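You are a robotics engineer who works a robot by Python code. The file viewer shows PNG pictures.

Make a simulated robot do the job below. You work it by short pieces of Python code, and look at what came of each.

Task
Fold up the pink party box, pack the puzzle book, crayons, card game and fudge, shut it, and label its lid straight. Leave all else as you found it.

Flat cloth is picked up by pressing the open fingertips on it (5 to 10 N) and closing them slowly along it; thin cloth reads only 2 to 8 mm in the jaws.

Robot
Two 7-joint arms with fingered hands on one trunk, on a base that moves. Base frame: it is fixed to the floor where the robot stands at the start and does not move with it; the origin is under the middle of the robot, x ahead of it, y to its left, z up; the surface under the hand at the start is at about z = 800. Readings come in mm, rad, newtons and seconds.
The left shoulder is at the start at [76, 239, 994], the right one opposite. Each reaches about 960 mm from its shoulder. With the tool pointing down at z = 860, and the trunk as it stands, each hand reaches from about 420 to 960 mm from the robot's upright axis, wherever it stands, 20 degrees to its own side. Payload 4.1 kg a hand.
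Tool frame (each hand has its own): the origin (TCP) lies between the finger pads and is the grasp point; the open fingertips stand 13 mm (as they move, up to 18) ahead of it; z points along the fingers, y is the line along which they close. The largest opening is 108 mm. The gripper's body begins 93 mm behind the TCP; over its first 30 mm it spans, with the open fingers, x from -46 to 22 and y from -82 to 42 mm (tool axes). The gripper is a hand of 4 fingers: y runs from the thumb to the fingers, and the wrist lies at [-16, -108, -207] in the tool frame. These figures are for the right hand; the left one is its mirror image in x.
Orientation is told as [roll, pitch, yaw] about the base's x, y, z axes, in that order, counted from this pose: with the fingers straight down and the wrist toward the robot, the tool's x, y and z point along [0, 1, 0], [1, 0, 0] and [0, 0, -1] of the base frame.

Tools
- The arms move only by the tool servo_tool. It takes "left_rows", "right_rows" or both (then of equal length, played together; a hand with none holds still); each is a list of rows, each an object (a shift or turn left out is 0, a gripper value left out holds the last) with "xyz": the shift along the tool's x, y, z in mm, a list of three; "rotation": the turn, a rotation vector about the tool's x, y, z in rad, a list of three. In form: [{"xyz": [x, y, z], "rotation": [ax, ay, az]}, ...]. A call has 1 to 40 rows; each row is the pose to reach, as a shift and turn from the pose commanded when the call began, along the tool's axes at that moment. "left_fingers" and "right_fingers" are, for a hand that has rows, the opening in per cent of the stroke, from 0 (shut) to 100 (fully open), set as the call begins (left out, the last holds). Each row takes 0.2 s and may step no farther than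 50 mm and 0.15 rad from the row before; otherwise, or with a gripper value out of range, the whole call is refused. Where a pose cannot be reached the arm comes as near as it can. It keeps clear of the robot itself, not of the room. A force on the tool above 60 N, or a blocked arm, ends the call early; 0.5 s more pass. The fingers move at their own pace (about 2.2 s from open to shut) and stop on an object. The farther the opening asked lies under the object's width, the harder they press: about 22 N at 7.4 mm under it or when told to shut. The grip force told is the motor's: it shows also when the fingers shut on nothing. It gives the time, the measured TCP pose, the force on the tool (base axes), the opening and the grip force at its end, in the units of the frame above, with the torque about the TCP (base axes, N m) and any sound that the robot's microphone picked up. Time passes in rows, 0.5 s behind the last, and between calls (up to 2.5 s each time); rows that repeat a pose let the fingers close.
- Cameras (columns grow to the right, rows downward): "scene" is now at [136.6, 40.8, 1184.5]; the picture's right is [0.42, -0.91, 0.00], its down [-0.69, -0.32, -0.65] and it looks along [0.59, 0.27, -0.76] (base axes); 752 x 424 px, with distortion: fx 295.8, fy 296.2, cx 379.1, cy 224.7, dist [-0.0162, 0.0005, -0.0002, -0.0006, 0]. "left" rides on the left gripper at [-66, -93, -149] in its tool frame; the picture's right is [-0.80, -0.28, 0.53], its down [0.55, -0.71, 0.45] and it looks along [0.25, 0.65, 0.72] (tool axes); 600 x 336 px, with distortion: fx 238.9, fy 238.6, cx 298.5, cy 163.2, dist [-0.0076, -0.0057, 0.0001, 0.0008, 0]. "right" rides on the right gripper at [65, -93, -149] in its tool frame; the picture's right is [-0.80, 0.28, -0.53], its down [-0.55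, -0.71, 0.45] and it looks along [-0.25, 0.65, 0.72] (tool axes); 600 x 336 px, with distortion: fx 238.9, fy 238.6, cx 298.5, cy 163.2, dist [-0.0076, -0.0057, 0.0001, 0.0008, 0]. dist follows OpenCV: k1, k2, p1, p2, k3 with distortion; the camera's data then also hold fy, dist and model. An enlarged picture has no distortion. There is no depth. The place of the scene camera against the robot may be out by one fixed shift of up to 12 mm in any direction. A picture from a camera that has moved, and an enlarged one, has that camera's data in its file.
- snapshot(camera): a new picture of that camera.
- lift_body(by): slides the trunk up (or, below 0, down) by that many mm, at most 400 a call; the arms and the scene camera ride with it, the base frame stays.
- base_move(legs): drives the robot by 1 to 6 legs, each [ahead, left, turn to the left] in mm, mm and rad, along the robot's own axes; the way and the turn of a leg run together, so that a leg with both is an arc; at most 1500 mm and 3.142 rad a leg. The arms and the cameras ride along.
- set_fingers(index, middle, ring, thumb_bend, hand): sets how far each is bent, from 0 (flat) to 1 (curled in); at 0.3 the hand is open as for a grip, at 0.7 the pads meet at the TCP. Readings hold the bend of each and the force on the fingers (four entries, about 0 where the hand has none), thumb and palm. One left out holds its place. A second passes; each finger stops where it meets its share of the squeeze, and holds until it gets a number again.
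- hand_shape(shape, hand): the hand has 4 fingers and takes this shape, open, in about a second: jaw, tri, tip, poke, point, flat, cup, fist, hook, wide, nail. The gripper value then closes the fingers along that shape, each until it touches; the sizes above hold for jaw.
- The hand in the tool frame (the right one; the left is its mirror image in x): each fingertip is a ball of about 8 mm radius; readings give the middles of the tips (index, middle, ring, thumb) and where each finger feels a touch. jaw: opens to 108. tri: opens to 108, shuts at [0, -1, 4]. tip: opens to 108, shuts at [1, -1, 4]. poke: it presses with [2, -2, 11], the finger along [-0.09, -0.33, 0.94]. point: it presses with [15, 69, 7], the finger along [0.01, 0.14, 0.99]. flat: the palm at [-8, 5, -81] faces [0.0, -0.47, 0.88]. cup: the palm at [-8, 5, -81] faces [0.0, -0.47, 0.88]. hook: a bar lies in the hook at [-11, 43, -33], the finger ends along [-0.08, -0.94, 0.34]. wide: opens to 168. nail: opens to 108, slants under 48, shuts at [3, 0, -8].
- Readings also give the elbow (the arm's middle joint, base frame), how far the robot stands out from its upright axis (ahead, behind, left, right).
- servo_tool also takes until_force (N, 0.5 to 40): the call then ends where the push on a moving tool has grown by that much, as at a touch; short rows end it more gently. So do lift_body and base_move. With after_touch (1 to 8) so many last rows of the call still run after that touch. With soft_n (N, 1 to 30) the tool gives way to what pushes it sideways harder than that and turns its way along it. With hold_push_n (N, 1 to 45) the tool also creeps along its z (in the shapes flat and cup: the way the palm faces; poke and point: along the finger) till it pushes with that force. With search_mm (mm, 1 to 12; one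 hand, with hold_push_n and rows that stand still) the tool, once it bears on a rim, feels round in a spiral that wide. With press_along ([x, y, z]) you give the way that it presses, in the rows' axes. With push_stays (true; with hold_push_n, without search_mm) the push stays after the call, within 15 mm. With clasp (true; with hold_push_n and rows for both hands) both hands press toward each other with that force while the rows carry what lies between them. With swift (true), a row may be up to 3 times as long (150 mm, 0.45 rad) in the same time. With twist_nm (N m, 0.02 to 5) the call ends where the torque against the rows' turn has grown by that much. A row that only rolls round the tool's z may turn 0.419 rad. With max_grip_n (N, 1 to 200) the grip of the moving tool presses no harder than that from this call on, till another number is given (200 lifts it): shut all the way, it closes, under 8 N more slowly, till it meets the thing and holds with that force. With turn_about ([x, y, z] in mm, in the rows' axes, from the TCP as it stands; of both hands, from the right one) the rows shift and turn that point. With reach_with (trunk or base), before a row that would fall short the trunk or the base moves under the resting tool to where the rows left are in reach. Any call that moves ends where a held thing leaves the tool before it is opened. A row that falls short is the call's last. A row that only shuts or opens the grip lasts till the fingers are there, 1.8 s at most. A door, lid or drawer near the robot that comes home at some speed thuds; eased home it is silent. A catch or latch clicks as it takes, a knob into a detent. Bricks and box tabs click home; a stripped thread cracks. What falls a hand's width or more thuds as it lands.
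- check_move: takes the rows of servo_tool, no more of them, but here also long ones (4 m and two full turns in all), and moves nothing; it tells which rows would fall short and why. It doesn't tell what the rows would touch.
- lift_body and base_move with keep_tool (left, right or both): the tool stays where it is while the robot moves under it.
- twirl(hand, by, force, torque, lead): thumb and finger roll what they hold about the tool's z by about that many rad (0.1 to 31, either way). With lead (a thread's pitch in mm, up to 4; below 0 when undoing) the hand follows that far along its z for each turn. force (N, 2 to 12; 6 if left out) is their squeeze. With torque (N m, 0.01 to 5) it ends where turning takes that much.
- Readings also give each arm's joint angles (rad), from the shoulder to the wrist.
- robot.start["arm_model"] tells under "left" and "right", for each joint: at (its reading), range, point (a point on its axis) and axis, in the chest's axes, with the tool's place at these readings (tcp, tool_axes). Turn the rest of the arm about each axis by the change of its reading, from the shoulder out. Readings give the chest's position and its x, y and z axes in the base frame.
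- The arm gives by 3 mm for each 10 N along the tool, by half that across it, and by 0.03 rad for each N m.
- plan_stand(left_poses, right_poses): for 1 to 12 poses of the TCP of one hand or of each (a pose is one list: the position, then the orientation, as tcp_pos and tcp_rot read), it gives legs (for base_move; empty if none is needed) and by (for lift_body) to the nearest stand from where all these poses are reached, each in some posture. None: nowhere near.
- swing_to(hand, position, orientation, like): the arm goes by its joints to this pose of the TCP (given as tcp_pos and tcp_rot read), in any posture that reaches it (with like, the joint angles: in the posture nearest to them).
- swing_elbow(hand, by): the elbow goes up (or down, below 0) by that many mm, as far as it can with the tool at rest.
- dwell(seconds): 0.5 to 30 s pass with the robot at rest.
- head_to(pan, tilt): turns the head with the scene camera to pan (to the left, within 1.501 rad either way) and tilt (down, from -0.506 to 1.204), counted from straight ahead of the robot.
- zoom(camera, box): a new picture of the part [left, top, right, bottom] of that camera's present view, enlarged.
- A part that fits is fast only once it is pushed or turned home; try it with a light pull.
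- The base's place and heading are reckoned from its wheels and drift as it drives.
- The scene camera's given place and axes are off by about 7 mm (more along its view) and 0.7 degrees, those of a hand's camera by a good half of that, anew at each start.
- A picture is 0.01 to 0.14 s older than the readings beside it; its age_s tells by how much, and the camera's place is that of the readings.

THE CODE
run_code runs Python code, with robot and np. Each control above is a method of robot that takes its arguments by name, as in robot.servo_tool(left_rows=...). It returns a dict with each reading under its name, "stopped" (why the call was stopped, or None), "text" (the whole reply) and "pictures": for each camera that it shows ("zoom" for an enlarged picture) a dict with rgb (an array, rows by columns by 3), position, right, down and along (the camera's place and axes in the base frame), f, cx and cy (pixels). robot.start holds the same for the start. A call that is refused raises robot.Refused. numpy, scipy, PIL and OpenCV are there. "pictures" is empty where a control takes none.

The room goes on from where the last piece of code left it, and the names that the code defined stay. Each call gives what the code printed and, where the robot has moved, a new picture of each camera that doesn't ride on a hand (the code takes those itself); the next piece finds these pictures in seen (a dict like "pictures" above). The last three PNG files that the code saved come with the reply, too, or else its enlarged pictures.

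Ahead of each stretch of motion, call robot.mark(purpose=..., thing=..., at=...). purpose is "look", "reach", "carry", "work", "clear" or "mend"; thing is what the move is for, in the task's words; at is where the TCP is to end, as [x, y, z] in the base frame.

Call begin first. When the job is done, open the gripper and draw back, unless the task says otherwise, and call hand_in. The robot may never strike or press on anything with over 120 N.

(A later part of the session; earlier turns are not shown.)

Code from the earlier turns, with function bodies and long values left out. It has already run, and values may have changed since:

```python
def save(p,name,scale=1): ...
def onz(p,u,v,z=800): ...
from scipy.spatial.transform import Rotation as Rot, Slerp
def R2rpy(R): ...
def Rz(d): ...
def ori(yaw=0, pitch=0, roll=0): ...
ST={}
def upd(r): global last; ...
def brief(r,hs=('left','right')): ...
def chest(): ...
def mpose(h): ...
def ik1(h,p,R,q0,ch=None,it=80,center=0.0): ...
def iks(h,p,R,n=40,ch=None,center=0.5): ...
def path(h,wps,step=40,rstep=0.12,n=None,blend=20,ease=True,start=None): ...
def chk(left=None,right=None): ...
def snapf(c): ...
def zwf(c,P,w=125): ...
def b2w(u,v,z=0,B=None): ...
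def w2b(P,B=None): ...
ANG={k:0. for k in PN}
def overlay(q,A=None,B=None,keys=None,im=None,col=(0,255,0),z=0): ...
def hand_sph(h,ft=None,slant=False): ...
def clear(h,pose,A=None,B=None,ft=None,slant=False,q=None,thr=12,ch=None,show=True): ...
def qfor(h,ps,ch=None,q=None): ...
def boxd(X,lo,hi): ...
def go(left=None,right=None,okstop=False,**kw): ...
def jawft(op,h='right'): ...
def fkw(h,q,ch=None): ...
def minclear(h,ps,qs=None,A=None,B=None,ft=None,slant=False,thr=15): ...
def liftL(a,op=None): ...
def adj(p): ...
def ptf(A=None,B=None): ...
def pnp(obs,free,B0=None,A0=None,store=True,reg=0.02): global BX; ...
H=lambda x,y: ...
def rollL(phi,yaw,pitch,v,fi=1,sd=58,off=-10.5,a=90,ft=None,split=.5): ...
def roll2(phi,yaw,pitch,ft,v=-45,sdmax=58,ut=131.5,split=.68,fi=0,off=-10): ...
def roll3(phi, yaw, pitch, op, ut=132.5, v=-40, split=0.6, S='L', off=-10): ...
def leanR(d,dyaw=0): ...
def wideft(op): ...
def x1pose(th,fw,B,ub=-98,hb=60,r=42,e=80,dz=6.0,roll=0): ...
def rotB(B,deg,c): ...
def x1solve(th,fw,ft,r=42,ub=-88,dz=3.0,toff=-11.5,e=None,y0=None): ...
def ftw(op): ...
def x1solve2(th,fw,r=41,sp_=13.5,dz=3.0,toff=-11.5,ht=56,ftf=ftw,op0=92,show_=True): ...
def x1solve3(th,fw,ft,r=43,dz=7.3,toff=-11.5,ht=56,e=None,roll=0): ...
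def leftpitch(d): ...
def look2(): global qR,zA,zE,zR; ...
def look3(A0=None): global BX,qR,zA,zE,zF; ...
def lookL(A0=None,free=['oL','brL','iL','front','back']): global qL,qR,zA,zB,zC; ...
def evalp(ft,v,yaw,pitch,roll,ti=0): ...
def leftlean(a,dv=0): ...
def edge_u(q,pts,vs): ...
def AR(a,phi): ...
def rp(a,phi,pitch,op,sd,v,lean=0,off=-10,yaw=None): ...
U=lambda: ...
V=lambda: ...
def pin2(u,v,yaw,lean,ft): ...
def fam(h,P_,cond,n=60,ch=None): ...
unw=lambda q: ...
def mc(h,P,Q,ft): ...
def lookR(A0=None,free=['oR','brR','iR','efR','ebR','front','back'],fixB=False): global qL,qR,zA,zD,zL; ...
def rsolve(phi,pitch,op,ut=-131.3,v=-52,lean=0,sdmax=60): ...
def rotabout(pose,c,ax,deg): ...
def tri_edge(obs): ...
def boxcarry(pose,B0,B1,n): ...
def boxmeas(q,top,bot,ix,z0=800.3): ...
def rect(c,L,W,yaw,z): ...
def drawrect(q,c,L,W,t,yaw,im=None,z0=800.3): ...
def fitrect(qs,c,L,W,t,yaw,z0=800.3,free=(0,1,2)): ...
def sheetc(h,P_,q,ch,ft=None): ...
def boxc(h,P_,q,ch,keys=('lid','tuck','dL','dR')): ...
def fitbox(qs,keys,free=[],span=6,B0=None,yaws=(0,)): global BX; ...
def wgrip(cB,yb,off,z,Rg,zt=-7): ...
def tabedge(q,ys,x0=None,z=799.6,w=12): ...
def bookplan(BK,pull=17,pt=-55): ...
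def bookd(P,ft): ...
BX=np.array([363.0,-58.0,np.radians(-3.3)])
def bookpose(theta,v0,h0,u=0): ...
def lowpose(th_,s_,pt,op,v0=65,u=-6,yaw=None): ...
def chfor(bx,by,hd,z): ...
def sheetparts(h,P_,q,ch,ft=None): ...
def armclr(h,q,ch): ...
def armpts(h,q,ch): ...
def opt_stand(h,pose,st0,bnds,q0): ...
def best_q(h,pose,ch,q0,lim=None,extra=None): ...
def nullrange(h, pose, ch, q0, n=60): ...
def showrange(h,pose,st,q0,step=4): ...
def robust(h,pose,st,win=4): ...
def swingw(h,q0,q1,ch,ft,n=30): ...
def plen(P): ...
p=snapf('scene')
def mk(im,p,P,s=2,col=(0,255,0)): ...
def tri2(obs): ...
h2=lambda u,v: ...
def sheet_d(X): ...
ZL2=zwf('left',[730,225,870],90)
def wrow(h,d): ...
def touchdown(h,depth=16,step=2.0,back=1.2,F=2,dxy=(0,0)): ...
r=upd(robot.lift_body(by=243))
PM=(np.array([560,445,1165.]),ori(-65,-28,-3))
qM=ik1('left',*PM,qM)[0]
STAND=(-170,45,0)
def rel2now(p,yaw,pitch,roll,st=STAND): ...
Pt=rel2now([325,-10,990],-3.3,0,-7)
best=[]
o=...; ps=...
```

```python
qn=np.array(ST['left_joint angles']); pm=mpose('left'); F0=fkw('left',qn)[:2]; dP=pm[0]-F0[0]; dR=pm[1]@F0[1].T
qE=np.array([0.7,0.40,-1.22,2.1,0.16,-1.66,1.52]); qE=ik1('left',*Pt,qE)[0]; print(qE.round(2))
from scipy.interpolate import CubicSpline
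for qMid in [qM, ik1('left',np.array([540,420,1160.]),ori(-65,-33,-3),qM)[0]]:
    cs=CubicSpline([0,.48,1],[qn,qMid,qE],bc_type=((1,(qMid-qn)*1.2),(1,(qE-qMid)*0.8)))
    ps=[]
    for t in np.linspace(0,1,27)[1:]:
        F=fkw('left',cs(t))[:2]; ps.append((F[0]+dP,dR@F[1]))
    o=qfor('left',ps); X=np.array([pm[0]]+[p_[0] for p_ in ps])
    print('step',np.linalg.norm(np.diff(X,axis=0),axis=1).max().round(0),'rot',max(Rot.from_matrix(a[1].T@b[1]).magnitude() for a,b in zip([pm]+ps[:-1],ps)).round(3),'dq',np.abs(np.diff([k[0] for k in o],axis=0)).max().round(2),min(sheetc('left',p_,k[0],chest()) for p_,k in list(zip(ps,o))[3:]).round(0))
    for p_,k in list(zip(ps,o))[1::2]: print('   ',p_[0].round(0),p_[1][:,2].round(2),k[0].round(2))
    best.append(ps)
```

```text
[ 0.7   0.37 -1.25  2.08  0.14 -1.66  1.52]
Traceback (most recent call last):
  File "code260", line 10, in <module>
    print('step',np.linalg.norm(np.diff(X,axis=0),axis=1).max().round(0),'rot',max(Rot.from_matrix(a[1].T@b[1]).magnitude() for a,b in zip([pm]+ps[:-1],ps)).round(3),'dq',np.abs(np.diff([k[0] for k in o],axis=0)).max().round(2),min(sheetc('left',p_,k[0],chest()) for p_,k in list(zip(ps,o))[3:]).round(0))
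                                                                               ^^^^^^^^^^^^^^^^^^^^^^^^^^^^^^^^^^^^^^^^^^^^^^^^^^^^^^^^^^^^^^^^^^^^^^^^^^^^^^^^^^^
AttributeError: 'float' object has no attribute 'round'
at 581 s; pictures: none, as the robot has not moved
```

```python
cands=[]
for qMid in [qM, ik1('left',np.array([540,420,1160.]),ori(-65,-33,-3),qM)[0]]:
    cs=CubicSpline([0,.48,1],[qn,qMid,qE],bc_type=((1,(qMid-qn)*1.2),(1,(qE-qMid)*0.8)))
    ps=[]
    for t in np.linspace(0,1,27)[1:]:
        F=fkw('left',cs(t))[:2]; ps.append((F[0]+dP,dR@F[1]))
    o=qfor('left',ps); X=np.array([pm[0]]+[p_[0] for p_ in ps])
    print('step',np.linalg.norm(np.diff(X,axis=0),axis=1).max().round(0),'rot',round(max(Rot.from_matrix(a[1].T@b[1]).magnitude() for a,b in zip([pm]+ps[:-1],ps)),3),'dq',np.abs(np.diff([k[0] for k in o],axis=0)).max().round(2),min(sheetc('left',p_,k[0],chest()) for p_,k in list(zip(ps,o))[3:]).round(0))
    for p_,k in list(zip(ps,o))[1::2]: print('   ',p_[0].round(0),p_[1][:,2].round(2),k[0].round(2))
    cands.append(ps)
```

```text
step 42.0 rot 0.133 dq 0.74 43.0
    [ 733.  489. 1150.] [-0.04 -0.22 -0.98] [ 0.67  1.31 -0.65  1.12 -1.12  0.84  2.48]
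    [ 699.  458. 1194.] [ 0.04 -0.41 -0.91] [ 0.53  1.3  -0.48  1.29 -1.    0.72  2.31]
    [ 665.  440. 1237.] [ 0.11 -0.56 -0.82] [ 0.4   1.29 -0.32  1.47 -0.94  0.58  2.21]
    [ 636.  433. 1254.] [ 0.17 -0.63 -0.76] [ 0.31  1.3  -0.26  1.62 -0.98  0.41  2.27]
    [ 608.  435. 1232.] [ 0.19 -0.59 -0.78] [ 0.3   1.44 -0.41  1.76 -1.08  0.19  2.5 ]
    [ 574.  442. 1177.] [ 0.16 -0.48 -0.86] [ 0.98  1.67 -1.43  1.9  -1.06 -0.14  2.73]
    [ 531.  444. 1111.] [ 0.08 -0.35 -0.93] [ 1.3   1.59 -1.96  2.04 -0.57 -0.34  2.33]
    [ 481.  429. 1050.] [-0.03 -0.24 -0.97] [ 1.38  1.43 -2.14  2.1  -0.32 -0.49  2.24]
    [ 423.  395. 1005.] [-0.12 -0.16 -0.98] [ 1.4   1.21 -2.21  2.13 -0.12 -0.65  2.26]
    [359. 347. 979.] [-0.16 -0.1  -0.98] [ 1.43  0.98 -2.2   2.14  0.06 -0.81  2.31]
    [294. 299. 972.] [-0.16 -0.08 -0.98] [ 1.47  0.76 -2.16  2.13  0.22 -0.97  2.37]
    [236. 263. 979.] [-0.13 -0.08 -0.99] [ 1.51  0.58 -2.11  2.13  0.34 -1.12  2.42]
    [195. 248. 987.] [-0.1  -0.08 -0.99] [ 1.54  0.46 -2.08  2.13  0.43 -1.23  2.44]
step 39.0 rot 0.138 dq 0.42 59.0
    [ 729.  482. 1141.] [-0.03 -0.22 -0.98] [ 0.67  1.29 -0.65  1.12 -1.13  0.83  2.48]
    [ 690.  443. 1176.] [ 0.04 -0.41 -0.91] [ 0.53  1.27 -0.49  1.3  -1.02  0.69  2.3 ]
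    [ 651.  418. 1213.] [ 0.11 -0.58 -0.81] [ 0.4   1.22 -0.33  1.48 -0.98  0.54  2.19]
    [ 618.  410. 1231.] [ 0.17 -0.66 -0.73] [ 0.3   1.23 -0.28  1.65 -1.02  0.35  2.23]
    [ 588.  412. 1215.] [ 0.21 -0.63 -0.74] [ 0.32  1.39 -0.48  1.8  -1.13  0.07  2.49]
    [ 553.  418. 1170.] [ 0.19 -0.54 -0.82] [ 0.78  1.59 -1.26  1.97 -0.85 -0.29  2.43]
    [ 511.  417. 1112.] [ 0.11 -0.43 -0.9 ] [ 0.96  1.53 -1.59  2.1  -0.48 -0.46  2.15]
    [ 462.  401. 1057.] [ 0.   -0.32 -0.95] [ 1.05  1.4  -1.75  2.16 -0.23 -0.62  2.04]
    [ 405.  369. 1015.] [-0.1  -0.23 -0.97] [ 1.11  1.21 -1.82  2.19 -0.03 -0.78  2.02]
    [343. 328. 990.] [-0.15 -0.16 -0.98] [ 1.16  1.   -1.84  2.18  0.14 -0.95  2.05]
    [283. 288. 981.] [-0.16 -0.12 -0.98] [ 1.21  0.8  -1.83  2.16  0.26 -1.13  2.09]
    [231. 259. 983.] [-0.13 -0.09 -0.99] [ 1.24  0.63 -1.82  2.13  0.34 -1.28  2.13]
    [195. 248. 987.] [-0.1  -0.08 -0.99] [ 1.27  0.52 -1.81  2.12  0.39 -1.39  2.16]
at 581 s; pictures: none, as the robot has not moved
```

```python
wp=[(np.array([690,455,1180.]),ori(-66,-40,-5)),(np.array([590,400,1185.]),ori(-68,-48,-3)),(np.array([420,340,1120.]),ori(-60,-24,-5)),Pt]
D=path('left',wp,n=150,blend=60,ease=False); o=qfor('left',D); Qd=np.array([ST['left_joint angles']]+[k[0] for k in o]); Dd=[mpose('left')]+D
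ds=np.array([max(np.linalg.norm(b[0]-a[0])/42,Rot.from_matrix(a[1].T@b[1]).magnitude()/0.11,np.abs(qb-qa).max()/0.17) for a,b,qa,qb in zip(Dd[:-1],Dd[1:],Qd[:-1],Qd[1:])]); s=np.cumsum(ds)
n=int(np.ceil(s[-1]*1.12)); t=np.arange(1,n+1)/n; t=t-0.12*np.sin(2*np.pi*t)/(2*np.pi)
ps=[D[min(149,int(np.searchsorted(s,x*s[-1]-1e-9)))] for x in t]; o=qfor('left',ps)
print(n,np.abs(np.diff([k[0] for k in o],axis=0)).max(),o[-1][0].round(2))
t=chk(left=ps)
if 'every row is in reach' in t:
    robot.mark(purpose='carry',thing='crayons',at=[325,-10,990])
    go(left=ps); print(ST['left_joint angles'],ST['left_elbow'])
    def arcleg(tx,ty,thd):
        bx,by,hd=ST['robot x, y, heading']; th=np.radians(thd)-hd; D=Rz(-np.degrees(hd))@np.array([tx-bx,ty-by,0]); v=Rz(-np.degrees(th)/2)@D/np.sinc(th/2/np.pi); return [float(v[0]),float(v[1]),float(th)]
    print(arcleg(*STAND))
```

```text
27 0.19632905094982034 [ 1.08  0.5  -1.62  2.12  0.33 -1.51  1.96]
every row is in reach
left fingertips at the last pose, as now bent (base frame): [[204.0, 219.0, 987.0], [218.0, 229.0, 985.0], [233.0, 242.0, 987.0], [169.0, 280.0, 987.0]]
t=587.5 stopped=None
 left: p=[190.  250.7 993.7] rpy=[ -7.1  -0.2 -49.8] F=[-0.7, -0.3, -0.3] M=[-0.02, -0.02, 0.04] w=51.1 g=12.1 ff=[5.6, 3.2, 2.6, 0.0, 11.4, 0.0]
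  >left_touch: [[-9.4, 26.8, 4.0], [8.5, 26.5, 4.7], [27.9, 27.1, -0.2], [4.5, -30.9, 2.9]]
[1.049, 0.501, -1.59, 2.143, 0.314, -1.546, 1.936] [421.8, 573.8, 1215.7]
[187.47260462074067, -593.3523457518525, 0.816]
at 588 s; pictures: scene
```

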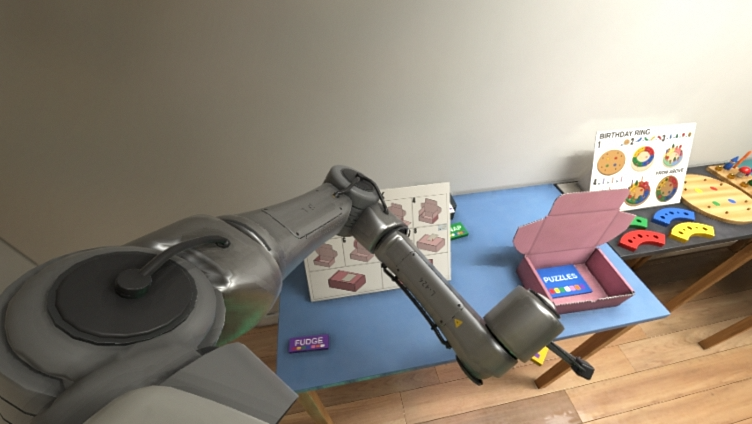

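```python
r=upd(robot.base_move(legs=[arcleg(*STAND)])); brief(r); print(ST['robot x, y, heading'],ST['chest position'])
r=upd(robot.head_to(pan=0.0,tilt=0.72))
p=snapf('scene'); l=snapf('left'); save(overlay(p),'s.png',2); save(overlay(l),'l.png',2)
print(BX,ANG)
```

```text
t=591.8 stopped=None
 left: p=[332.4   4.1 993.9] rpy=[-7.2 -0.2 -1.8] F=[-0.8, 0.5, -0.3] M=[-0.01, 0.01, 0.02] w=50.9 g=11.9 ff=[5.7, 3.2, 2.7, 0.0, 11.5, 0.0]
 right: p=[ 331.  -295.7 1326.1] rpy=[ -0.2 -28.4  56.6] F=[-0.1, 1.1, 0.7] M=[0.02, -0.01, 0.01] w=49.0 g=0.0 ff=[0.0, 0.1, 0.0, 0.0, 0.2, 0.1]
  >left_touch: [[-8.6, 27.5, 4.2], [9.4, 26.2, 4.2], [27.3, 26.5, -1.1], [4.6, -30.8, 3.4]]
[-164.8, 44.2, 0.024] [-160.7, 41.7, 1372.5]
[363.   -58.    -0.06] {'base': 0, 'front': 85.7, 'back': 84.8, 'lid': 1.11217955160428, 'tuck': 0.4, 'efL': 90, 'ebL': 90, 'oL': 90, 'brL': 90, 'iL': 90, 'dL': -0.04201528369546179, 'efR': 90, 'ebR': 90, 'oR': 90, 'brR': 90, 'iR': 90, 'dR': 3.0, 'tiltR': 0}
at 593 s; pictures: scene, s.png, l.png
```

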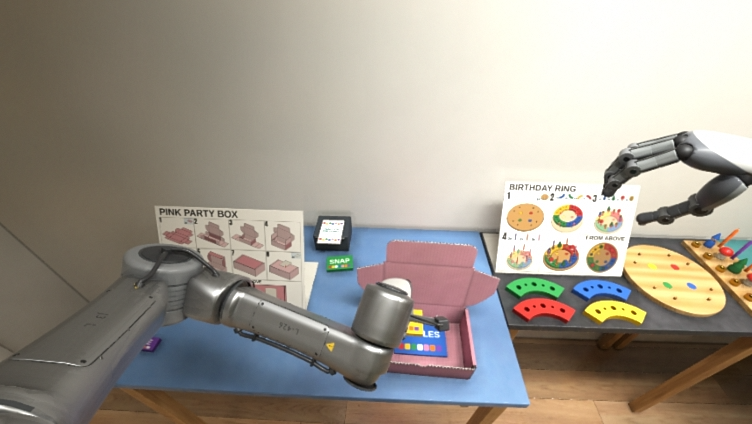

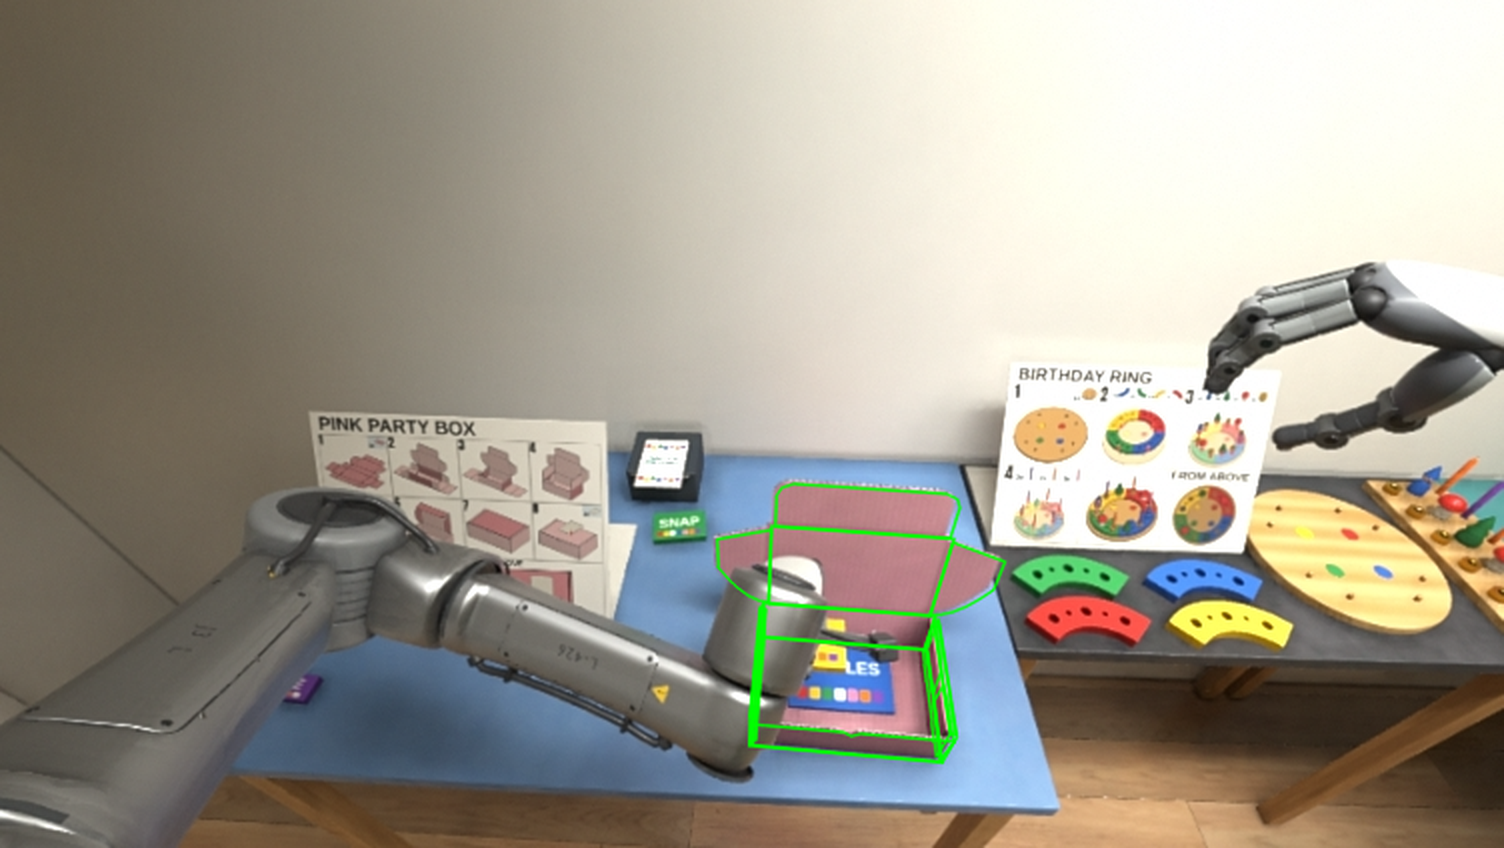

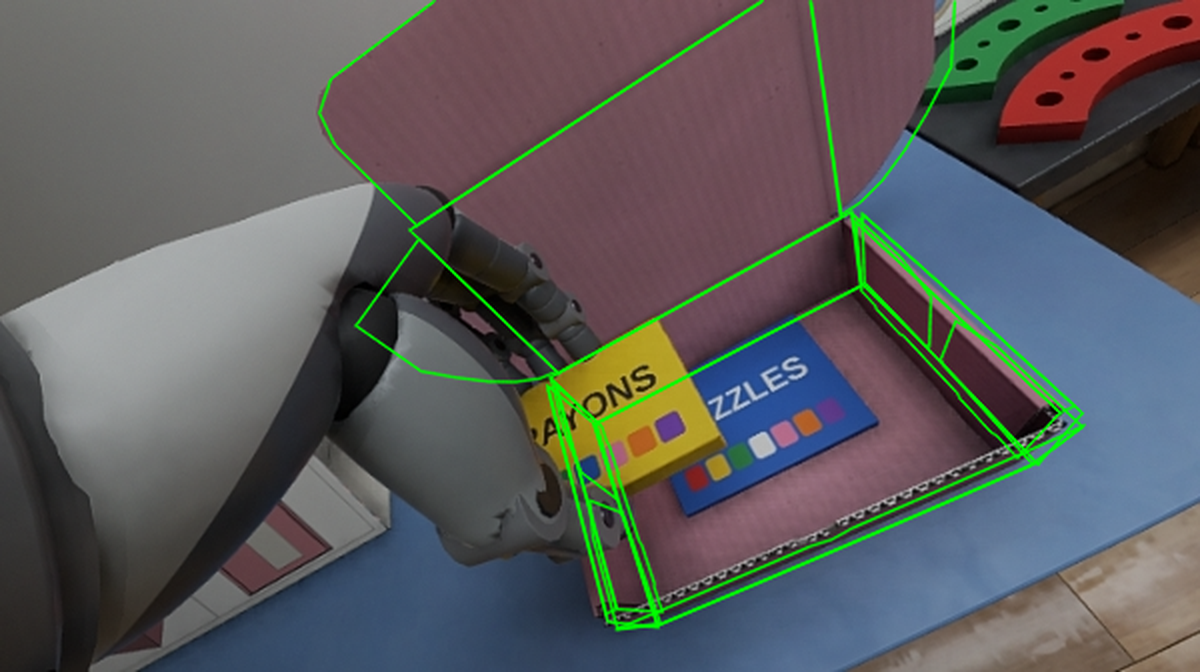

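```python
B_old=np.array(BX)
Zb=zwf('left',b2w(-50,-10,50),280)
fitbox([l,Zb],['front','back','oR','iR','brR','tuck','lid'],span=9,B0=[363,-52,np.radians(-3.3)],yaws=(-1,0,1))
save(overlay(l),'l.png',2); save(overlay(Zb),'z.png',2)
for uv in[(688,516),(878,424),(793,317)]: print(w2b(onz(l,*h2(*uv),811.5)))
```

```text
B [366.66 -52.95] -2.92 {} gain 1.041
[ 68.02 -29.14   8.  ]
[-67.85 -27.97   8.  ]
[-66.79  70.06   8.  ]
at 593 s; pictures: l.png, z.png
```

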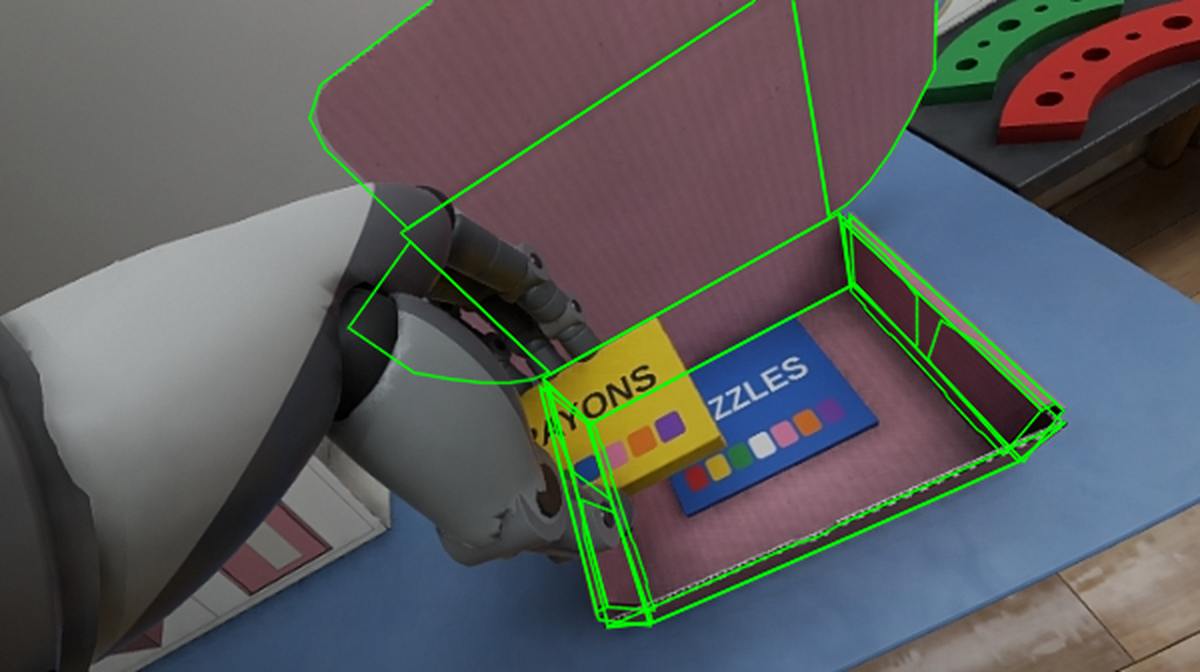

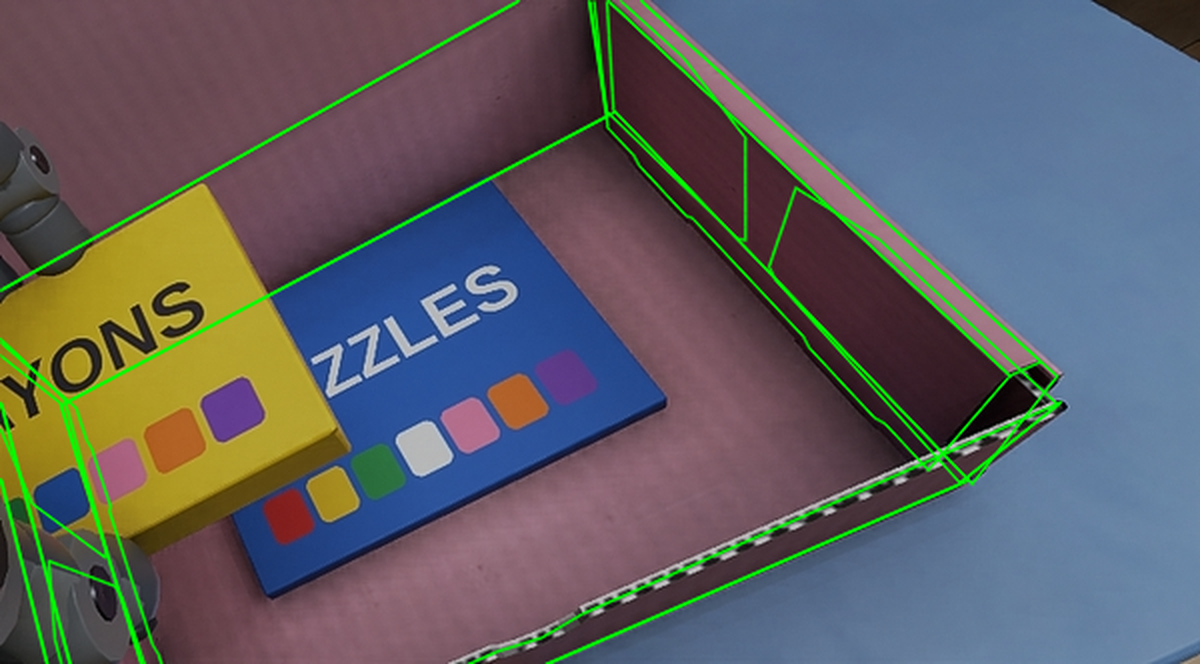

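```python
yb=np.degrees(BX[2]); Rp=ori(yb,0.2,-6.9)
def placepose(u,v,z,R,off=(6,0)): 
    c=b2w(u,v,0); return (np.r_[c[:2]-off[0]*R[:2,0]-off[1]*R[:2,1],z],R)
for v in(-2,2,6):
    Pp=placepose(49,v,825,Rp); q=qfor('left',[Pp])[0][0]; print(v,clear('left',Pp,ft=jawft(66,'left'),q=q,thr=20,show=False)[:8])
```

```text
-2 [(7.9, 'base', 'middle_tip'), (9.7, 'base', 'ring_tip'), (10.2, 'base', 'index_tip'), (10.3, 'base', 'thumb_tip'), (10.9, 'table', 'middle_tip'), (12.7, 'table', 'ring_tip'), (13.2, 'table', 'index_tip'), (13.3, 'table', 'thumb_tip')]
2 [(7.9, 'base', 'middle_tip'), (9.7, 'base', 'ring_tip'), (10.2, 'base', 'index_tip'), (10.3, 'base', 'thumb_tip'), (10.9, 'table', 'middle_tip'), (12.7, 'table', 'ring_tip'), (13.2, 'table', 'index_tip'), (13.3, 'table', 'thumb_tip')]
6 [(7.9, 'base', 'middle_tip'), (9.7, 'base', 'ring_tip'), (10.2, 'base', 'index_tip'), (10.3, 'base', 'thumb_tip'), (10.9, 'table', 'middle_tip'), (12.7, 'back', 'ring'), (12.7, 'table', 'ring_tip'), (13.2, 'back', 'index')]
at 593 s; pictures: none, as the robot has not moved
```

```python
Pp=placepose(49,2,825,Rp)
ps=path('left',[(Pp[0]+[0,0,105],Rp),(Pp[0]+[0,0,9],Rp)],step=32,blend=40); o=qfor('left',ps)
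m=minclear('left',ps,[k[0] for k in o],thr=12)
robot.mark(purpose='carry',thing='crayons',at=Pp[0].round().tolist())
if not [x for x in m if x[0]<6]:
    go(left=ps)
    r=touchdown('left',depth=15,step=2.5,back=0.6,F=2)
    save(snapf('left'),'l.png',2)
```

```text
left []
t=595.1 stopped=None
 left: p=[369.3 -10.7 833.3] rpy=[-6.7  0.3 -2.8] F=[-0.9, 0.4, 0.4] M=[0.03, 0.02, -0.01] w=50.8 g=12.4 ff=[5.4, 3.0, 2.5, 0.1, 11.0, 0.0]
  >left_touch: [[-7.8, 27.5, 5.1], [8.9, 27.7, 4.1], [27.1, 27.6, 0.1], [4.0, -30.6, 2.4]]
t=597.4 stopped=None
 left: p=[371.  -11.2 826.3] rpy=[-6.8  0.3 -2.9] F=[-0.2, 0.7, 0.0] M=[0.01, 0.0, -0.01] w=51.9 g=12.5 ff=[5.7, 2.7, 2.5, 0.0, 11.0, 0.1]
  >left_touch: [[-7.5, 27.2, 4.2], [8.9, 27.0, 4.2], [27.2, 26.8, -0.1], [3.7, -30.8, 2.4]]
  >a touch in row 5; it went on from row 7
[[402.  -21.1 822.6]
 [402.6  -3.8 821.3]
 [404.4  13.2 822.3]
 [334.2  -5.7 823.7]]
at 597 s; pictures: scene, l.png
```

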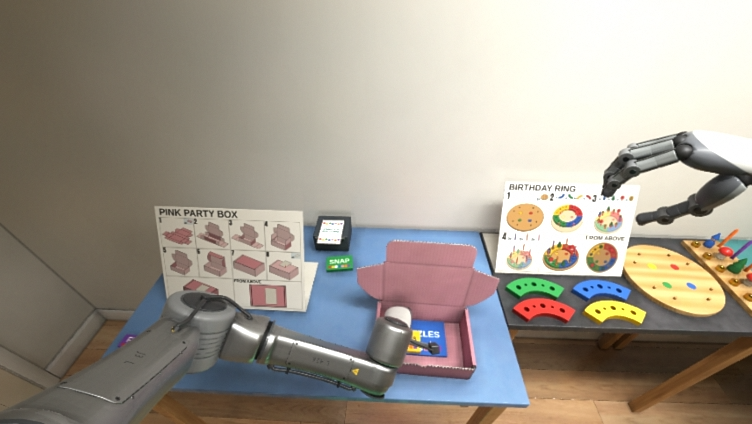

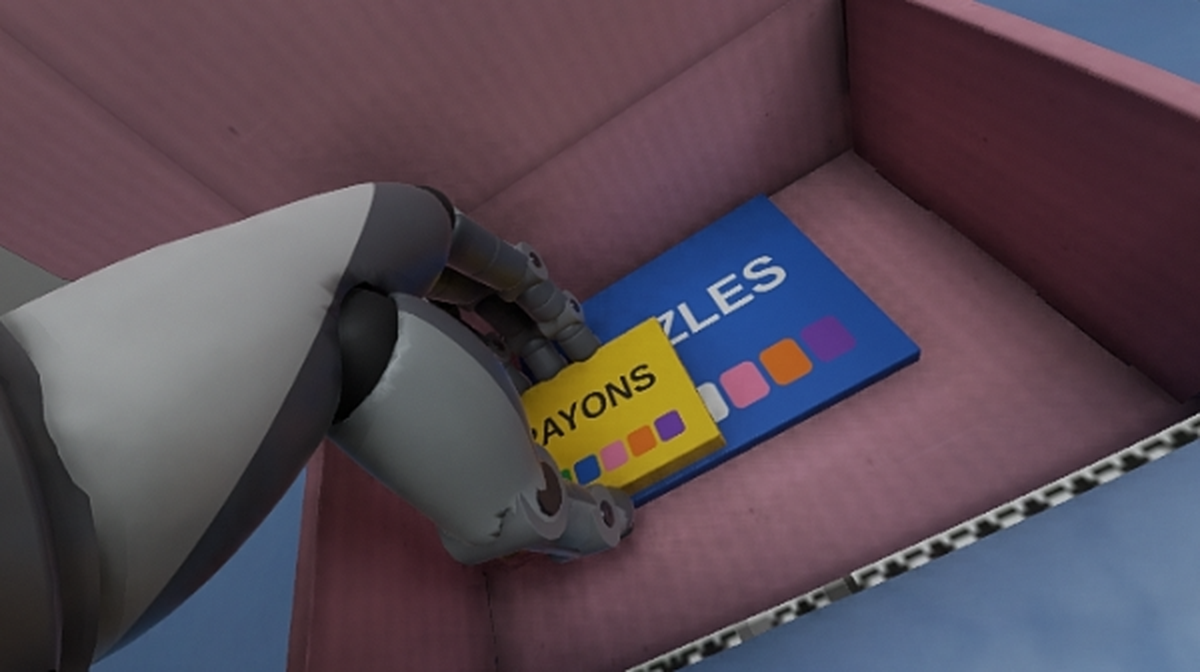

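```python
ZC=zwf('scene',[690,205,840],64); save(ZC,'z.png',2); print(ZC['position'])
```

```text
[  -9.48   52.93 1581.95]
at 597 s; pictures: z.png
```

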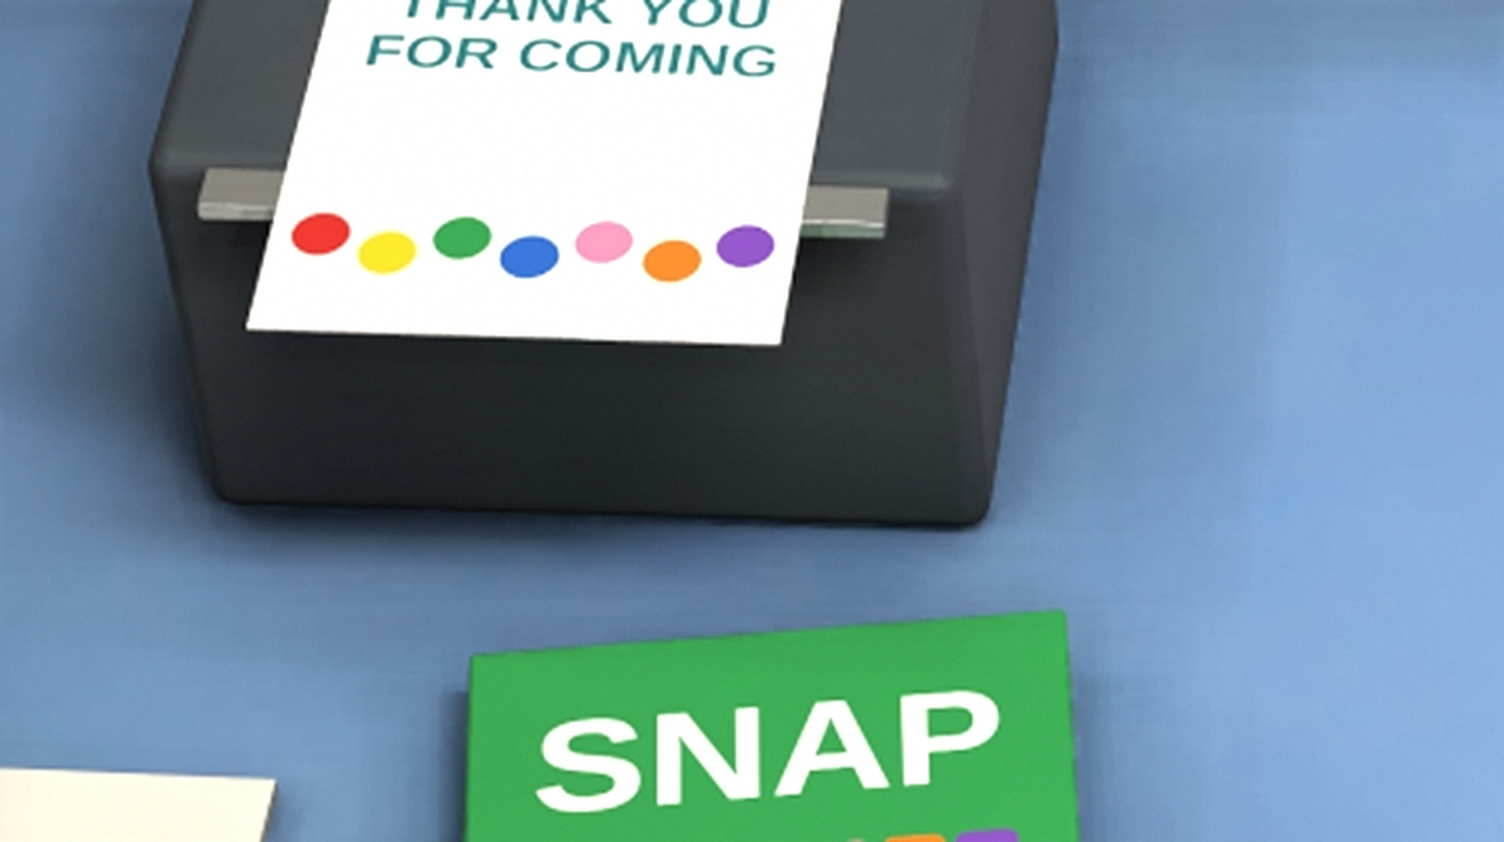

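```python
print('disp bottom',onz(ZC,*h2(218,505),801).round(1),onz(ZC,*h2(988,526),801).round(1))
for z in(875,880,885,890,895):
    print(z,'top front',onz(ZC,*h2(150,172),z).round(0),onz(ZC,*h2(955,195),z).round(0),'label',onz(ZC,*h2(246,328),z).round(1),onz(ZC,*h2(780,345),z).round(1),'| hand',onz(ZL2,*h2(987,459),z).round(1),onz(ZL2,*h2(989,92),z).round(1),onz(ZL2,*h2(250,526),z).round(1),onz(ZL2,*h2(297,191),z).round(1))
print('cards back top corners scene',onz(ZC,*h2(472,656),818).round(1),onz(ZC,*h2(1065,609),818).round(1),'hand',onz(ZL2,*h2(1058,556),818).round(1),onz(ZL2,*h2(1062,600),801).round(1))
ZD=zwf('scene',[645,195,815],64); CD=fitrect([ZD],[650,197],88,62,17,7,free=(0,1,2,3,4,5)); save(drawrect(ZD,*CD),'z.png',2)
```

```text
disp bottom [706.1 292.5 801. ] [705.7 174.2 801. ]
875 top front [703. 292. 875.] [703. 174. 875.] label [672.4 272.2 875. ] [671.7 195.8 875. ] | hand [670.5 265.3 875. ] [669.  188.9 875. ] [784.7 262.  875. ] [783.2 185.7 875. ]
880 top front [698. 290. 880.] [698. 173. 880.] label [667.6 270.6 880. ] [666.9 194.8 880. ] | hand [670.2 269.3 880. ] [668.7 193.8 880. ] [783.  266.1 880. ] [781.6 190.6 880. ]
885 top front [693. 289. 885.] [693. 173. 885.] label [662.8 269.1 885. ] [662.1 193.8 885. ] | hand [669.9 273.3 885. ] [668.5 198.7 885. ] [781.3 270.1 885. ] [779.9 195.6 885. ]
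890 top front [688. 287. 890.] [688. 172. 890.] label [658.  267.5 890. ] [657.2 192.8 890. ] | hand [669.6 277.3 890. ] [668.2 203.6 890. ] [779.7 274.1 890. ] [778.3 200.6 890. ]
895 top front [683. 285. 895.] [683. 171. 895.] label [653.1 266.  895. ] [652.4 191.8 895. ] | hand [669.3 281.3 895. ] [667.9 208.6 895. ] [778.  278.2 895. ] [776.6 205.5 895. ]
cards back top corners scene [661.8 244.6 818. ] [674.  158.5 818. ] hand [663.3 242.1 818. ] [663.6 238.9 801. ]
rect [637.6 196.9   8.3  86.   49.7  24.9]
at 597 s; pictures: z.png
```

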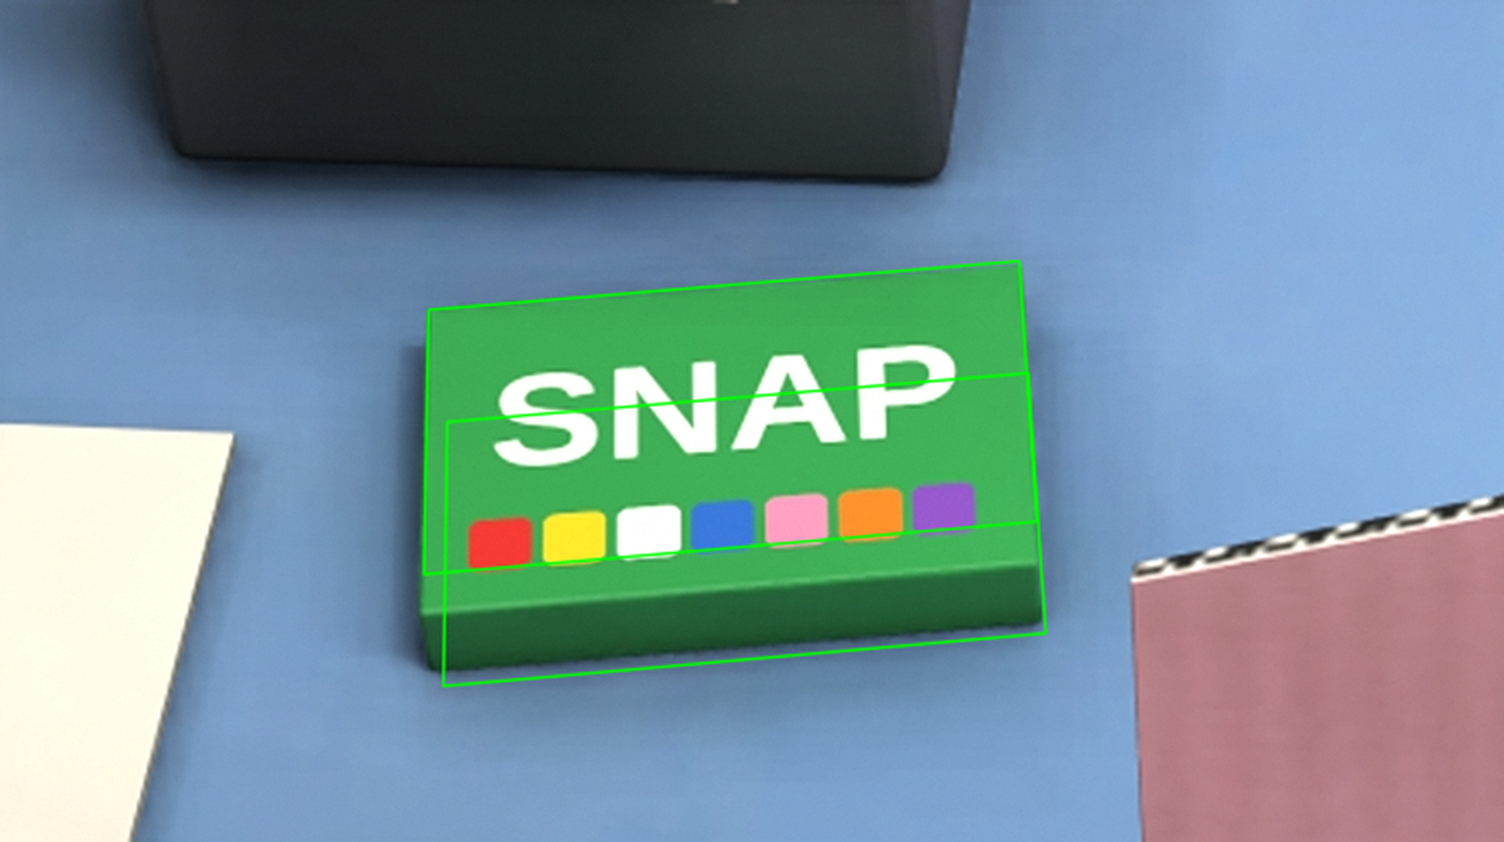

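```python
CD=boxmeas(ZD,[h2(420,613),h2(1038,560),h2(1020,261),h2(429,309)],[h2(430,672),h2(1042,622)],[0,1])
# scene positions in the present frame
ps_=snapf('scene'); print('sheet TR/BR', onz(ps_,*h2(606,422),1074).round(0), 'foot',onz(ZD,*h2(233,434),804).round(0))
def sheet_d(X):
    o=np.array([455,270,801.]); e1=np.array([14,426,0.]); L1=np.linalg.norm(e1); e1/=L1; e2=np.array([146,-4,275.]); e2-=e1*(e1@e2); L2=np.linalg.norm(e2); e2/=L2; n=np.cross(e1,e2)
    Lc=(X-o)@np.array([e1,e2,n]).T
    d=boxd(Lc,[0,0,-3],[L1,L2,8])
    ds=boxd(X,[560,355,800],[652,615,900]); ds2=boxd(X,[560,355,800],[625,615,1000])
    return np.minimum.reduce([d,ds,ds2,boxd(X,[460,270,800],[655,700,804]),boxd(X,[430,-1300,760],[840,-330,830]),boxd(X,[615,-800,800],[840,-320,1075]),boxd(X,[843,-2000,0],[900,2000,2000]),disp_d(X)])
def disp_d(X): return np.minimum(boxd(X,[705,173,800],[822,293,877]),boxd(X,[670,194,875],[785,272,878]))
def handd(h,P_,ft,f):
    S=hand_sph(h,ft); X=P_[0]+np.array([s[0] for s in S])@P_[1].T; r=np.array([s[1] for s in S]); nm=np.array([s[2] for s in S]); d=f(X)-r
    return sorted([(round(float(d[nm==n].min())),str(n)) for n in set(nm)])[:3]
cc=CD[0]; cy=CD[4]
for h,yaw,pit,rol,op,dx in[('left',cy,0,-7,68,6),('left',cy,-6,-7,68,6),('left',cy,-6,0,68,6),('right',cy,-6,7,68,-6),('right',cy,-6,7,68,10),('right',cy+90,0,7,95,-6),('right',cy+90,0,0,95,-6),('right',cy+90,0,10,95,5),('left',cy+90,0,-7,95,6),('left',cy+90,0,0,95,12)]:
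    R=ori(yaw,pit,rol); P_=(np.r_[cc[:2]-dx*R[:2,0],815],R); f=jawft(op,h)
    sol=iks(h,*P_,n=10)
    print(h,round(yaw),pit,rol,dx,'disp',handd(h,P_,f,disp_d),'all',handd(h,P_,f,sheet_d)[:2],'box',clear(h,P_,ft=f,thr=30,show=False,q=None)[4:7],len(sol))
```

```text
centre [643.9 198.7 813.6] L 87.5 W 57.6 t 13.3 yaw 8.2 7.9 err 0.2
sheet TR/BR [ 600.  271. 1074.] foot [649. 273. 804.]
left 8 0 -7 6 disp [(-9, 'index'), (-9, 'middle'), (-8, 'ring')] all [(-9, 'index'), (-9, 'middle')] box [(17.6, 'table', 'ring'), (17.7, 'table', 'middle'), (18.2, 'table', 'index')] 4
left 8 -6 -7 6 disp [(-10, 'ring'), (-9, 'index'), (-9, 'middle')] all [(-10, 'ring'), (-9, 'index')] box [(22.2, 'table', 'middle'), (22.9, 'table', 'ring'), (23.4, 'table', 'index')] 6
left 8 -6 0 6 disp [(-9, 'ring'), (-8, 'middle'), (-2, 'index')] all [(-9, 'ring'), (-8, 'middle')] box [(22.3, 'table', 'index'), (23.5, 'table', 'middle'), (26.0, 'table', 'thumb')] 5
right 8 -6 7 -6 disp [(-9, 'index'), (-7, 'middle'), (-1, 'ring')] all [(-9, 'index'), (-7, 'middle')] box [(20.4, 'dL', 'wrist'), (22.2, 'table', 'middle'), (22.9, 'table', 'ring')] 0
right 8 -6 7 10 disp [(-9, 'index'), (0, 'ring'), (1, 'ring_tip')] all [(-9, 'index'), (0, 'ring')] box [(18.0, 'dL', 'wrist'), (22.2, 'table', 'middle'), (22.9, 'table', 'ring')] 0
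right 98 0 7 -6 disp [(-8, 'ring'), (11, 'middle'), (13, 'palm')] all [(-8, 'ring'), (4, 'ring_tip')] box [(18.7, 'table', 'ring'), (19.5, 'table', 'index'), (19.8, 'table', 'middle')] 0
right 98 0 0 -6 disp [(-1, 'ring'), (17, 'palm'), (19, 'middle')] all [(-1, 'ring'), (6, 'middle_tip')] box [(18.5, 'table', 'index'), (21.1, 'table', 'middle'), (22.3, 'table', 'ring')] 0
right 98 0 10 5 disp [(-10, 'ring'), (-3, 'middle'), (10, 'palm')] all [(-10, 'ring'), (-3, 'middle')] box [(17.1, 'table', 'ring'), (19.2, 'table', 'middle'), (19.9, 'table', 'index')] 0
left 98 0 -7 6 disp [(13, 'index'), (28, 'palm'), (34, 'middle')] all [(6, 'index_tip'), (6, 'middle_tip')] box [(18.7, 'table', 'ring'), (19.5, 'table', 'index'), (19.8, 'table', 'middle')] 0
left 98 0 0 12 disp [(-1, 'index'), (19, 'palm'), (21, 'middle')] all [(-1, 'index'), (4, 'index_tip')] box [(18.5, 'table', 'index'), (21.1, 'table', 'middle'), (22.3, 'table', 'ring')] 0
at 597 s; pictures: none, as the robot has not moved
```

```python
import linecache,re
ks=sorted([k for k in linecache.cache if re.fullmatch(r'code\d+',k)],key=lambda k:int(k[4:]))
print(ks[0],ks[-1],len(ks))
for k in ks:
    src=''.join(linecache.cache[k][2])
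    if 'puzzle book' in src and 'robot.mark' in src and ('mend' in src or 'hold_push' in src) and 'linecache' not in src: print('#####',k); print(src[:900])
```

```text
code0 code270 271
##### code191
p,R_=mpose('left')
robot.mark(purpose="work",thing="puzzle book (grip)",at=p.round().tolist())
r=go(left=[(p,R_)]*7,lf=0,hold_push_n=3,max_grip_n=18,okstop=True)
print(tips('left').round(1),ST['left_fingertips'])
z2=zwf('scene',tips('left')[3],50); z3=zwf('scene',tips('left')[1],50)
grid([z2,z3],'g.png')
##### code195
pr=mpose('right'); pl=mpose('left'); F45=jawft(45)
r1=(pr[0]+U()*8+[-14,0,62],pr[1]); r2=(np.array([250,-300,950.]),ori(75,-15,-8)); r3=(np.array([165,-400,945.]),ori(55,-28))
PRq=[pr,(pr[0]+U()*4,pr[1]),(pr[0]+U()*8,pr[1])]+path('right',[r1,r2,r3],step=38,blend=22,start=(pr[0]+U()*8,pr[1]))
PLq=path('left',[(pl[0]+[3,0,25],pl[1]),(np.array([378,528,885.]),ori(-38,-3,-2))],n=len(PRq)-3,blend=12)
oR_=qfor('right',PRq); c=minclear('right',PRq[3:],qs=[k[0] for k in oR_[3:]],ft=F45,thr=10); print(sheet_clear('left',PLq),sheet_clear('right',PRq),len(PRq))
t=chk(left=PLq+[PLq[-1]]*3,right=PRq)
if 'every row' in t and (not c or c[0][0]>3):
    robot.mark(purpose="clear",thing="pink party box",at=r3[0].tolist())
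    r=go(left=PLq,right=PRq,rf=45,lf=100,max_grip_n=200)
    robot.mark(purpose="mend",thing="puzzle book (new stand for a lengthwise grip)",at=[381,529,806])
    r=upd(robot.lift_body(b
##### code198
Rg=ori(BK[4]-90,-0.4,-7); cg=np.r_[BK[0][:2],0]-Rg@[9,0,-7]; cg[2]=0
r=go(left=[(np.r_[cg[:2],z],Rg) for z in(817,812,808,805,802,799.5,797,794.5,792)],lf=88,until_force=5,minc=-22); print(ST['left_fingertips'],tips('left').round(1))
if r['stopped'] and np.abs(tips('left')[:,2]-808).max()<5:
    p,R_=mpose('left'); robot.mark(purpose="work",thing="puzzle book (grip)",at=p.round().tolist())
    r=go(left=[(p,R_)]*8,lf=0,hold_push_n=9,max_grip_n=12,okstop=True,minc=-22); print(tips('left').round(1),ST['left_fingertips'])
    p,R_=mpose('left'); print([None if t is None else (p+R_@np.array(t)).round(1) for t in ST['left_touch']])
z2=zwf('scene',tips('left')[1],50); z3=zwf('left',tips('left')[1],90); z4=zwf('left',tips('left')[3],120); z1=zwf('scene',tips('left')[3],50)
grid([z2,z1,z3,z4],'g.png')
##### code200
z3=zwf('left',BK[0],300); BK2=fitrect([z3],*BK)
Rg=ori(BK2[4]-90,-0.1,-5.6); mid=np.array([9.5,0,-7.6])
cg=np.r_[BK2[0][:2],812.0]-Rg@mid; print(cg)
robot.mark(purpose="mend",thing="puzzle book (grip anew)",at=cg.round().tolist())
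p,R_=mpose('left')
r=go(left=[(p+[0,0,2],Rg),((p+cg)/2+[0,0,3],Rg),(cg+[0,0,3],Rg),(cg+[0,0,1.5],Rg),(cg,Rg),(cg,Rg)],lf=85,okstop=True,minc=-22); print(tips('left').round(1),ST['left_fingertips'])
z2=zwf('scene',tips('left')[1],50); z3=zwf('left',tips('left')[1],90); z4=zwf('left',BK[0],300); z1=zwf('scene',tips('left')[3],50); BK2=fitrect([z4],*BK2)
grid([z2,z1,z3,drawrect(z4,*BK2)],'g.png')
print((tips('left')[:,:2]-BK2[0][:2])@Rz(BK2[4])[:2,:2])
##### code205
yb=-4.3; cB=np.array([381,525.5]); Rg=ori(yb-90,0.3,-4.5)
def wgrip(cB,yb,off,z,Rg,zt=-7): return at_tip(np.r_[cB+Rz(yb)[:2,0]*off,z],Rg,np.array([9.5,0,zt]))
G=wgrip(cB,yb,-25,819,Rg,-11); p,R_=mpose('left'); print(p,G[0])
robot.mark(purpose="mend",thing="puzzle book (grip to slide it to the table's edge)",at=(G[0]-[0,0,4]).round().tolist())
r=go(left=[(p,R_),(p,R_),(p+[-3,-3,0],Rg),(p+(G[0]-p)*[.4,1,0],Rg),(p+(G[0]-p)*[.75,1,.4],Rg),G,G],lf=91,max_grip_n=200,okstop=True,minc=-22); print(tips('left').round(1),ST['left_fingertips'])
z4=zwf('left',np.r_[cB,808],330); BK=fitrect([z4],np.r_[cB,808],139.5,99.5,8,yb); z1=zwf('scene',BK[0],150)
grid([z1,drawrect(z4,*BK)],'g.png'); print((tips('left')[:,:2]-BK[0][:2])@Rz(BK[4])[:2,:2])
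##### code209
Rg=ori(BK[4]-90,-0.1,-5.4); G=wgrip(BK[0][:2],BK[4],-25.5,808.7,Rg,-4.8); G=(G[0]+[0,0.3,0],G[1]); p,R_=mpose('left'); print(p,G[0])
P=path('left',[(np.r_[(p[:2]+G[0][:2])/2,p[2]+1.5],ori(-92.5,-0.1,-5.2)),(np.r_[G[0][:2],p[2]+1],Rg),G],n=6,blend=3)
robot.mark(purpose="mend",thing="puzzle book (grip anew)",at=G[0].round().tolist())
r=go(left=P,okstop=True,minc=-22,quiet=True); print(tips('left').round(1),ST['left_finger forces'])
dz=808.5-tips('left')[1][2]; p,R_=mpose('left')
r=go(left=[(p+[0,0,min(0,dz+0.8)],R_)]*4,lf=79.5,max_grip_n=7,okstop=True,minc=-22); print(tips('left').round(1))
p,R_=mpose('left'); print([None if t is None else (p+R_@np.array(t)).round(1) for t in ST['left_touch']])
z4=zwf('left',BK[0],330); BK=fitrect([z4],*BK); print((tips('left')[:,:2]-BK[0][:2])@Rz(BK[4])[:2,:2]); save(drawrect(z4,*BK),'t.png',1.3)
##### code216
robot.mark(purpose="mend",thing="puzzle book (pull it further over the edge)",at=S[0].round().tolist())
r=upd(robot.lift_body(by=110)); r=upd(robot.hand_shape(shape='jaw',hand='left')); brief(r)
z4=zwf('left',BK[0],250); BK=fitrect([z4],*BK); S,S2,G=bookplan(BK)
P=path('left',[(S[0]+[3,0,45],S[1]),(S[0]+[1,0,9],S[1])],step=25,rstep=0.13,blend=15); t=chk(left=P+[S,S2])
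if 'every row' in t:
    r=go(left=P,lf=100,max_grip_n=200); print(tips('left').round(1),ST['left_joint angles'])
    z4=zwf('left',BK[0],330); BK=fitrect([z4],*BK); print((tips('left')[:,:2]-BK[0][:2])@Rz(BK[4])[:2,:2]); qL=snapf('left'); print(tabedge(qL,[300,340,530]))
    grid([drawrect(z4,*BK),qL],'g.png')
at 597 s; pictures: none, as the robot has not moved
```

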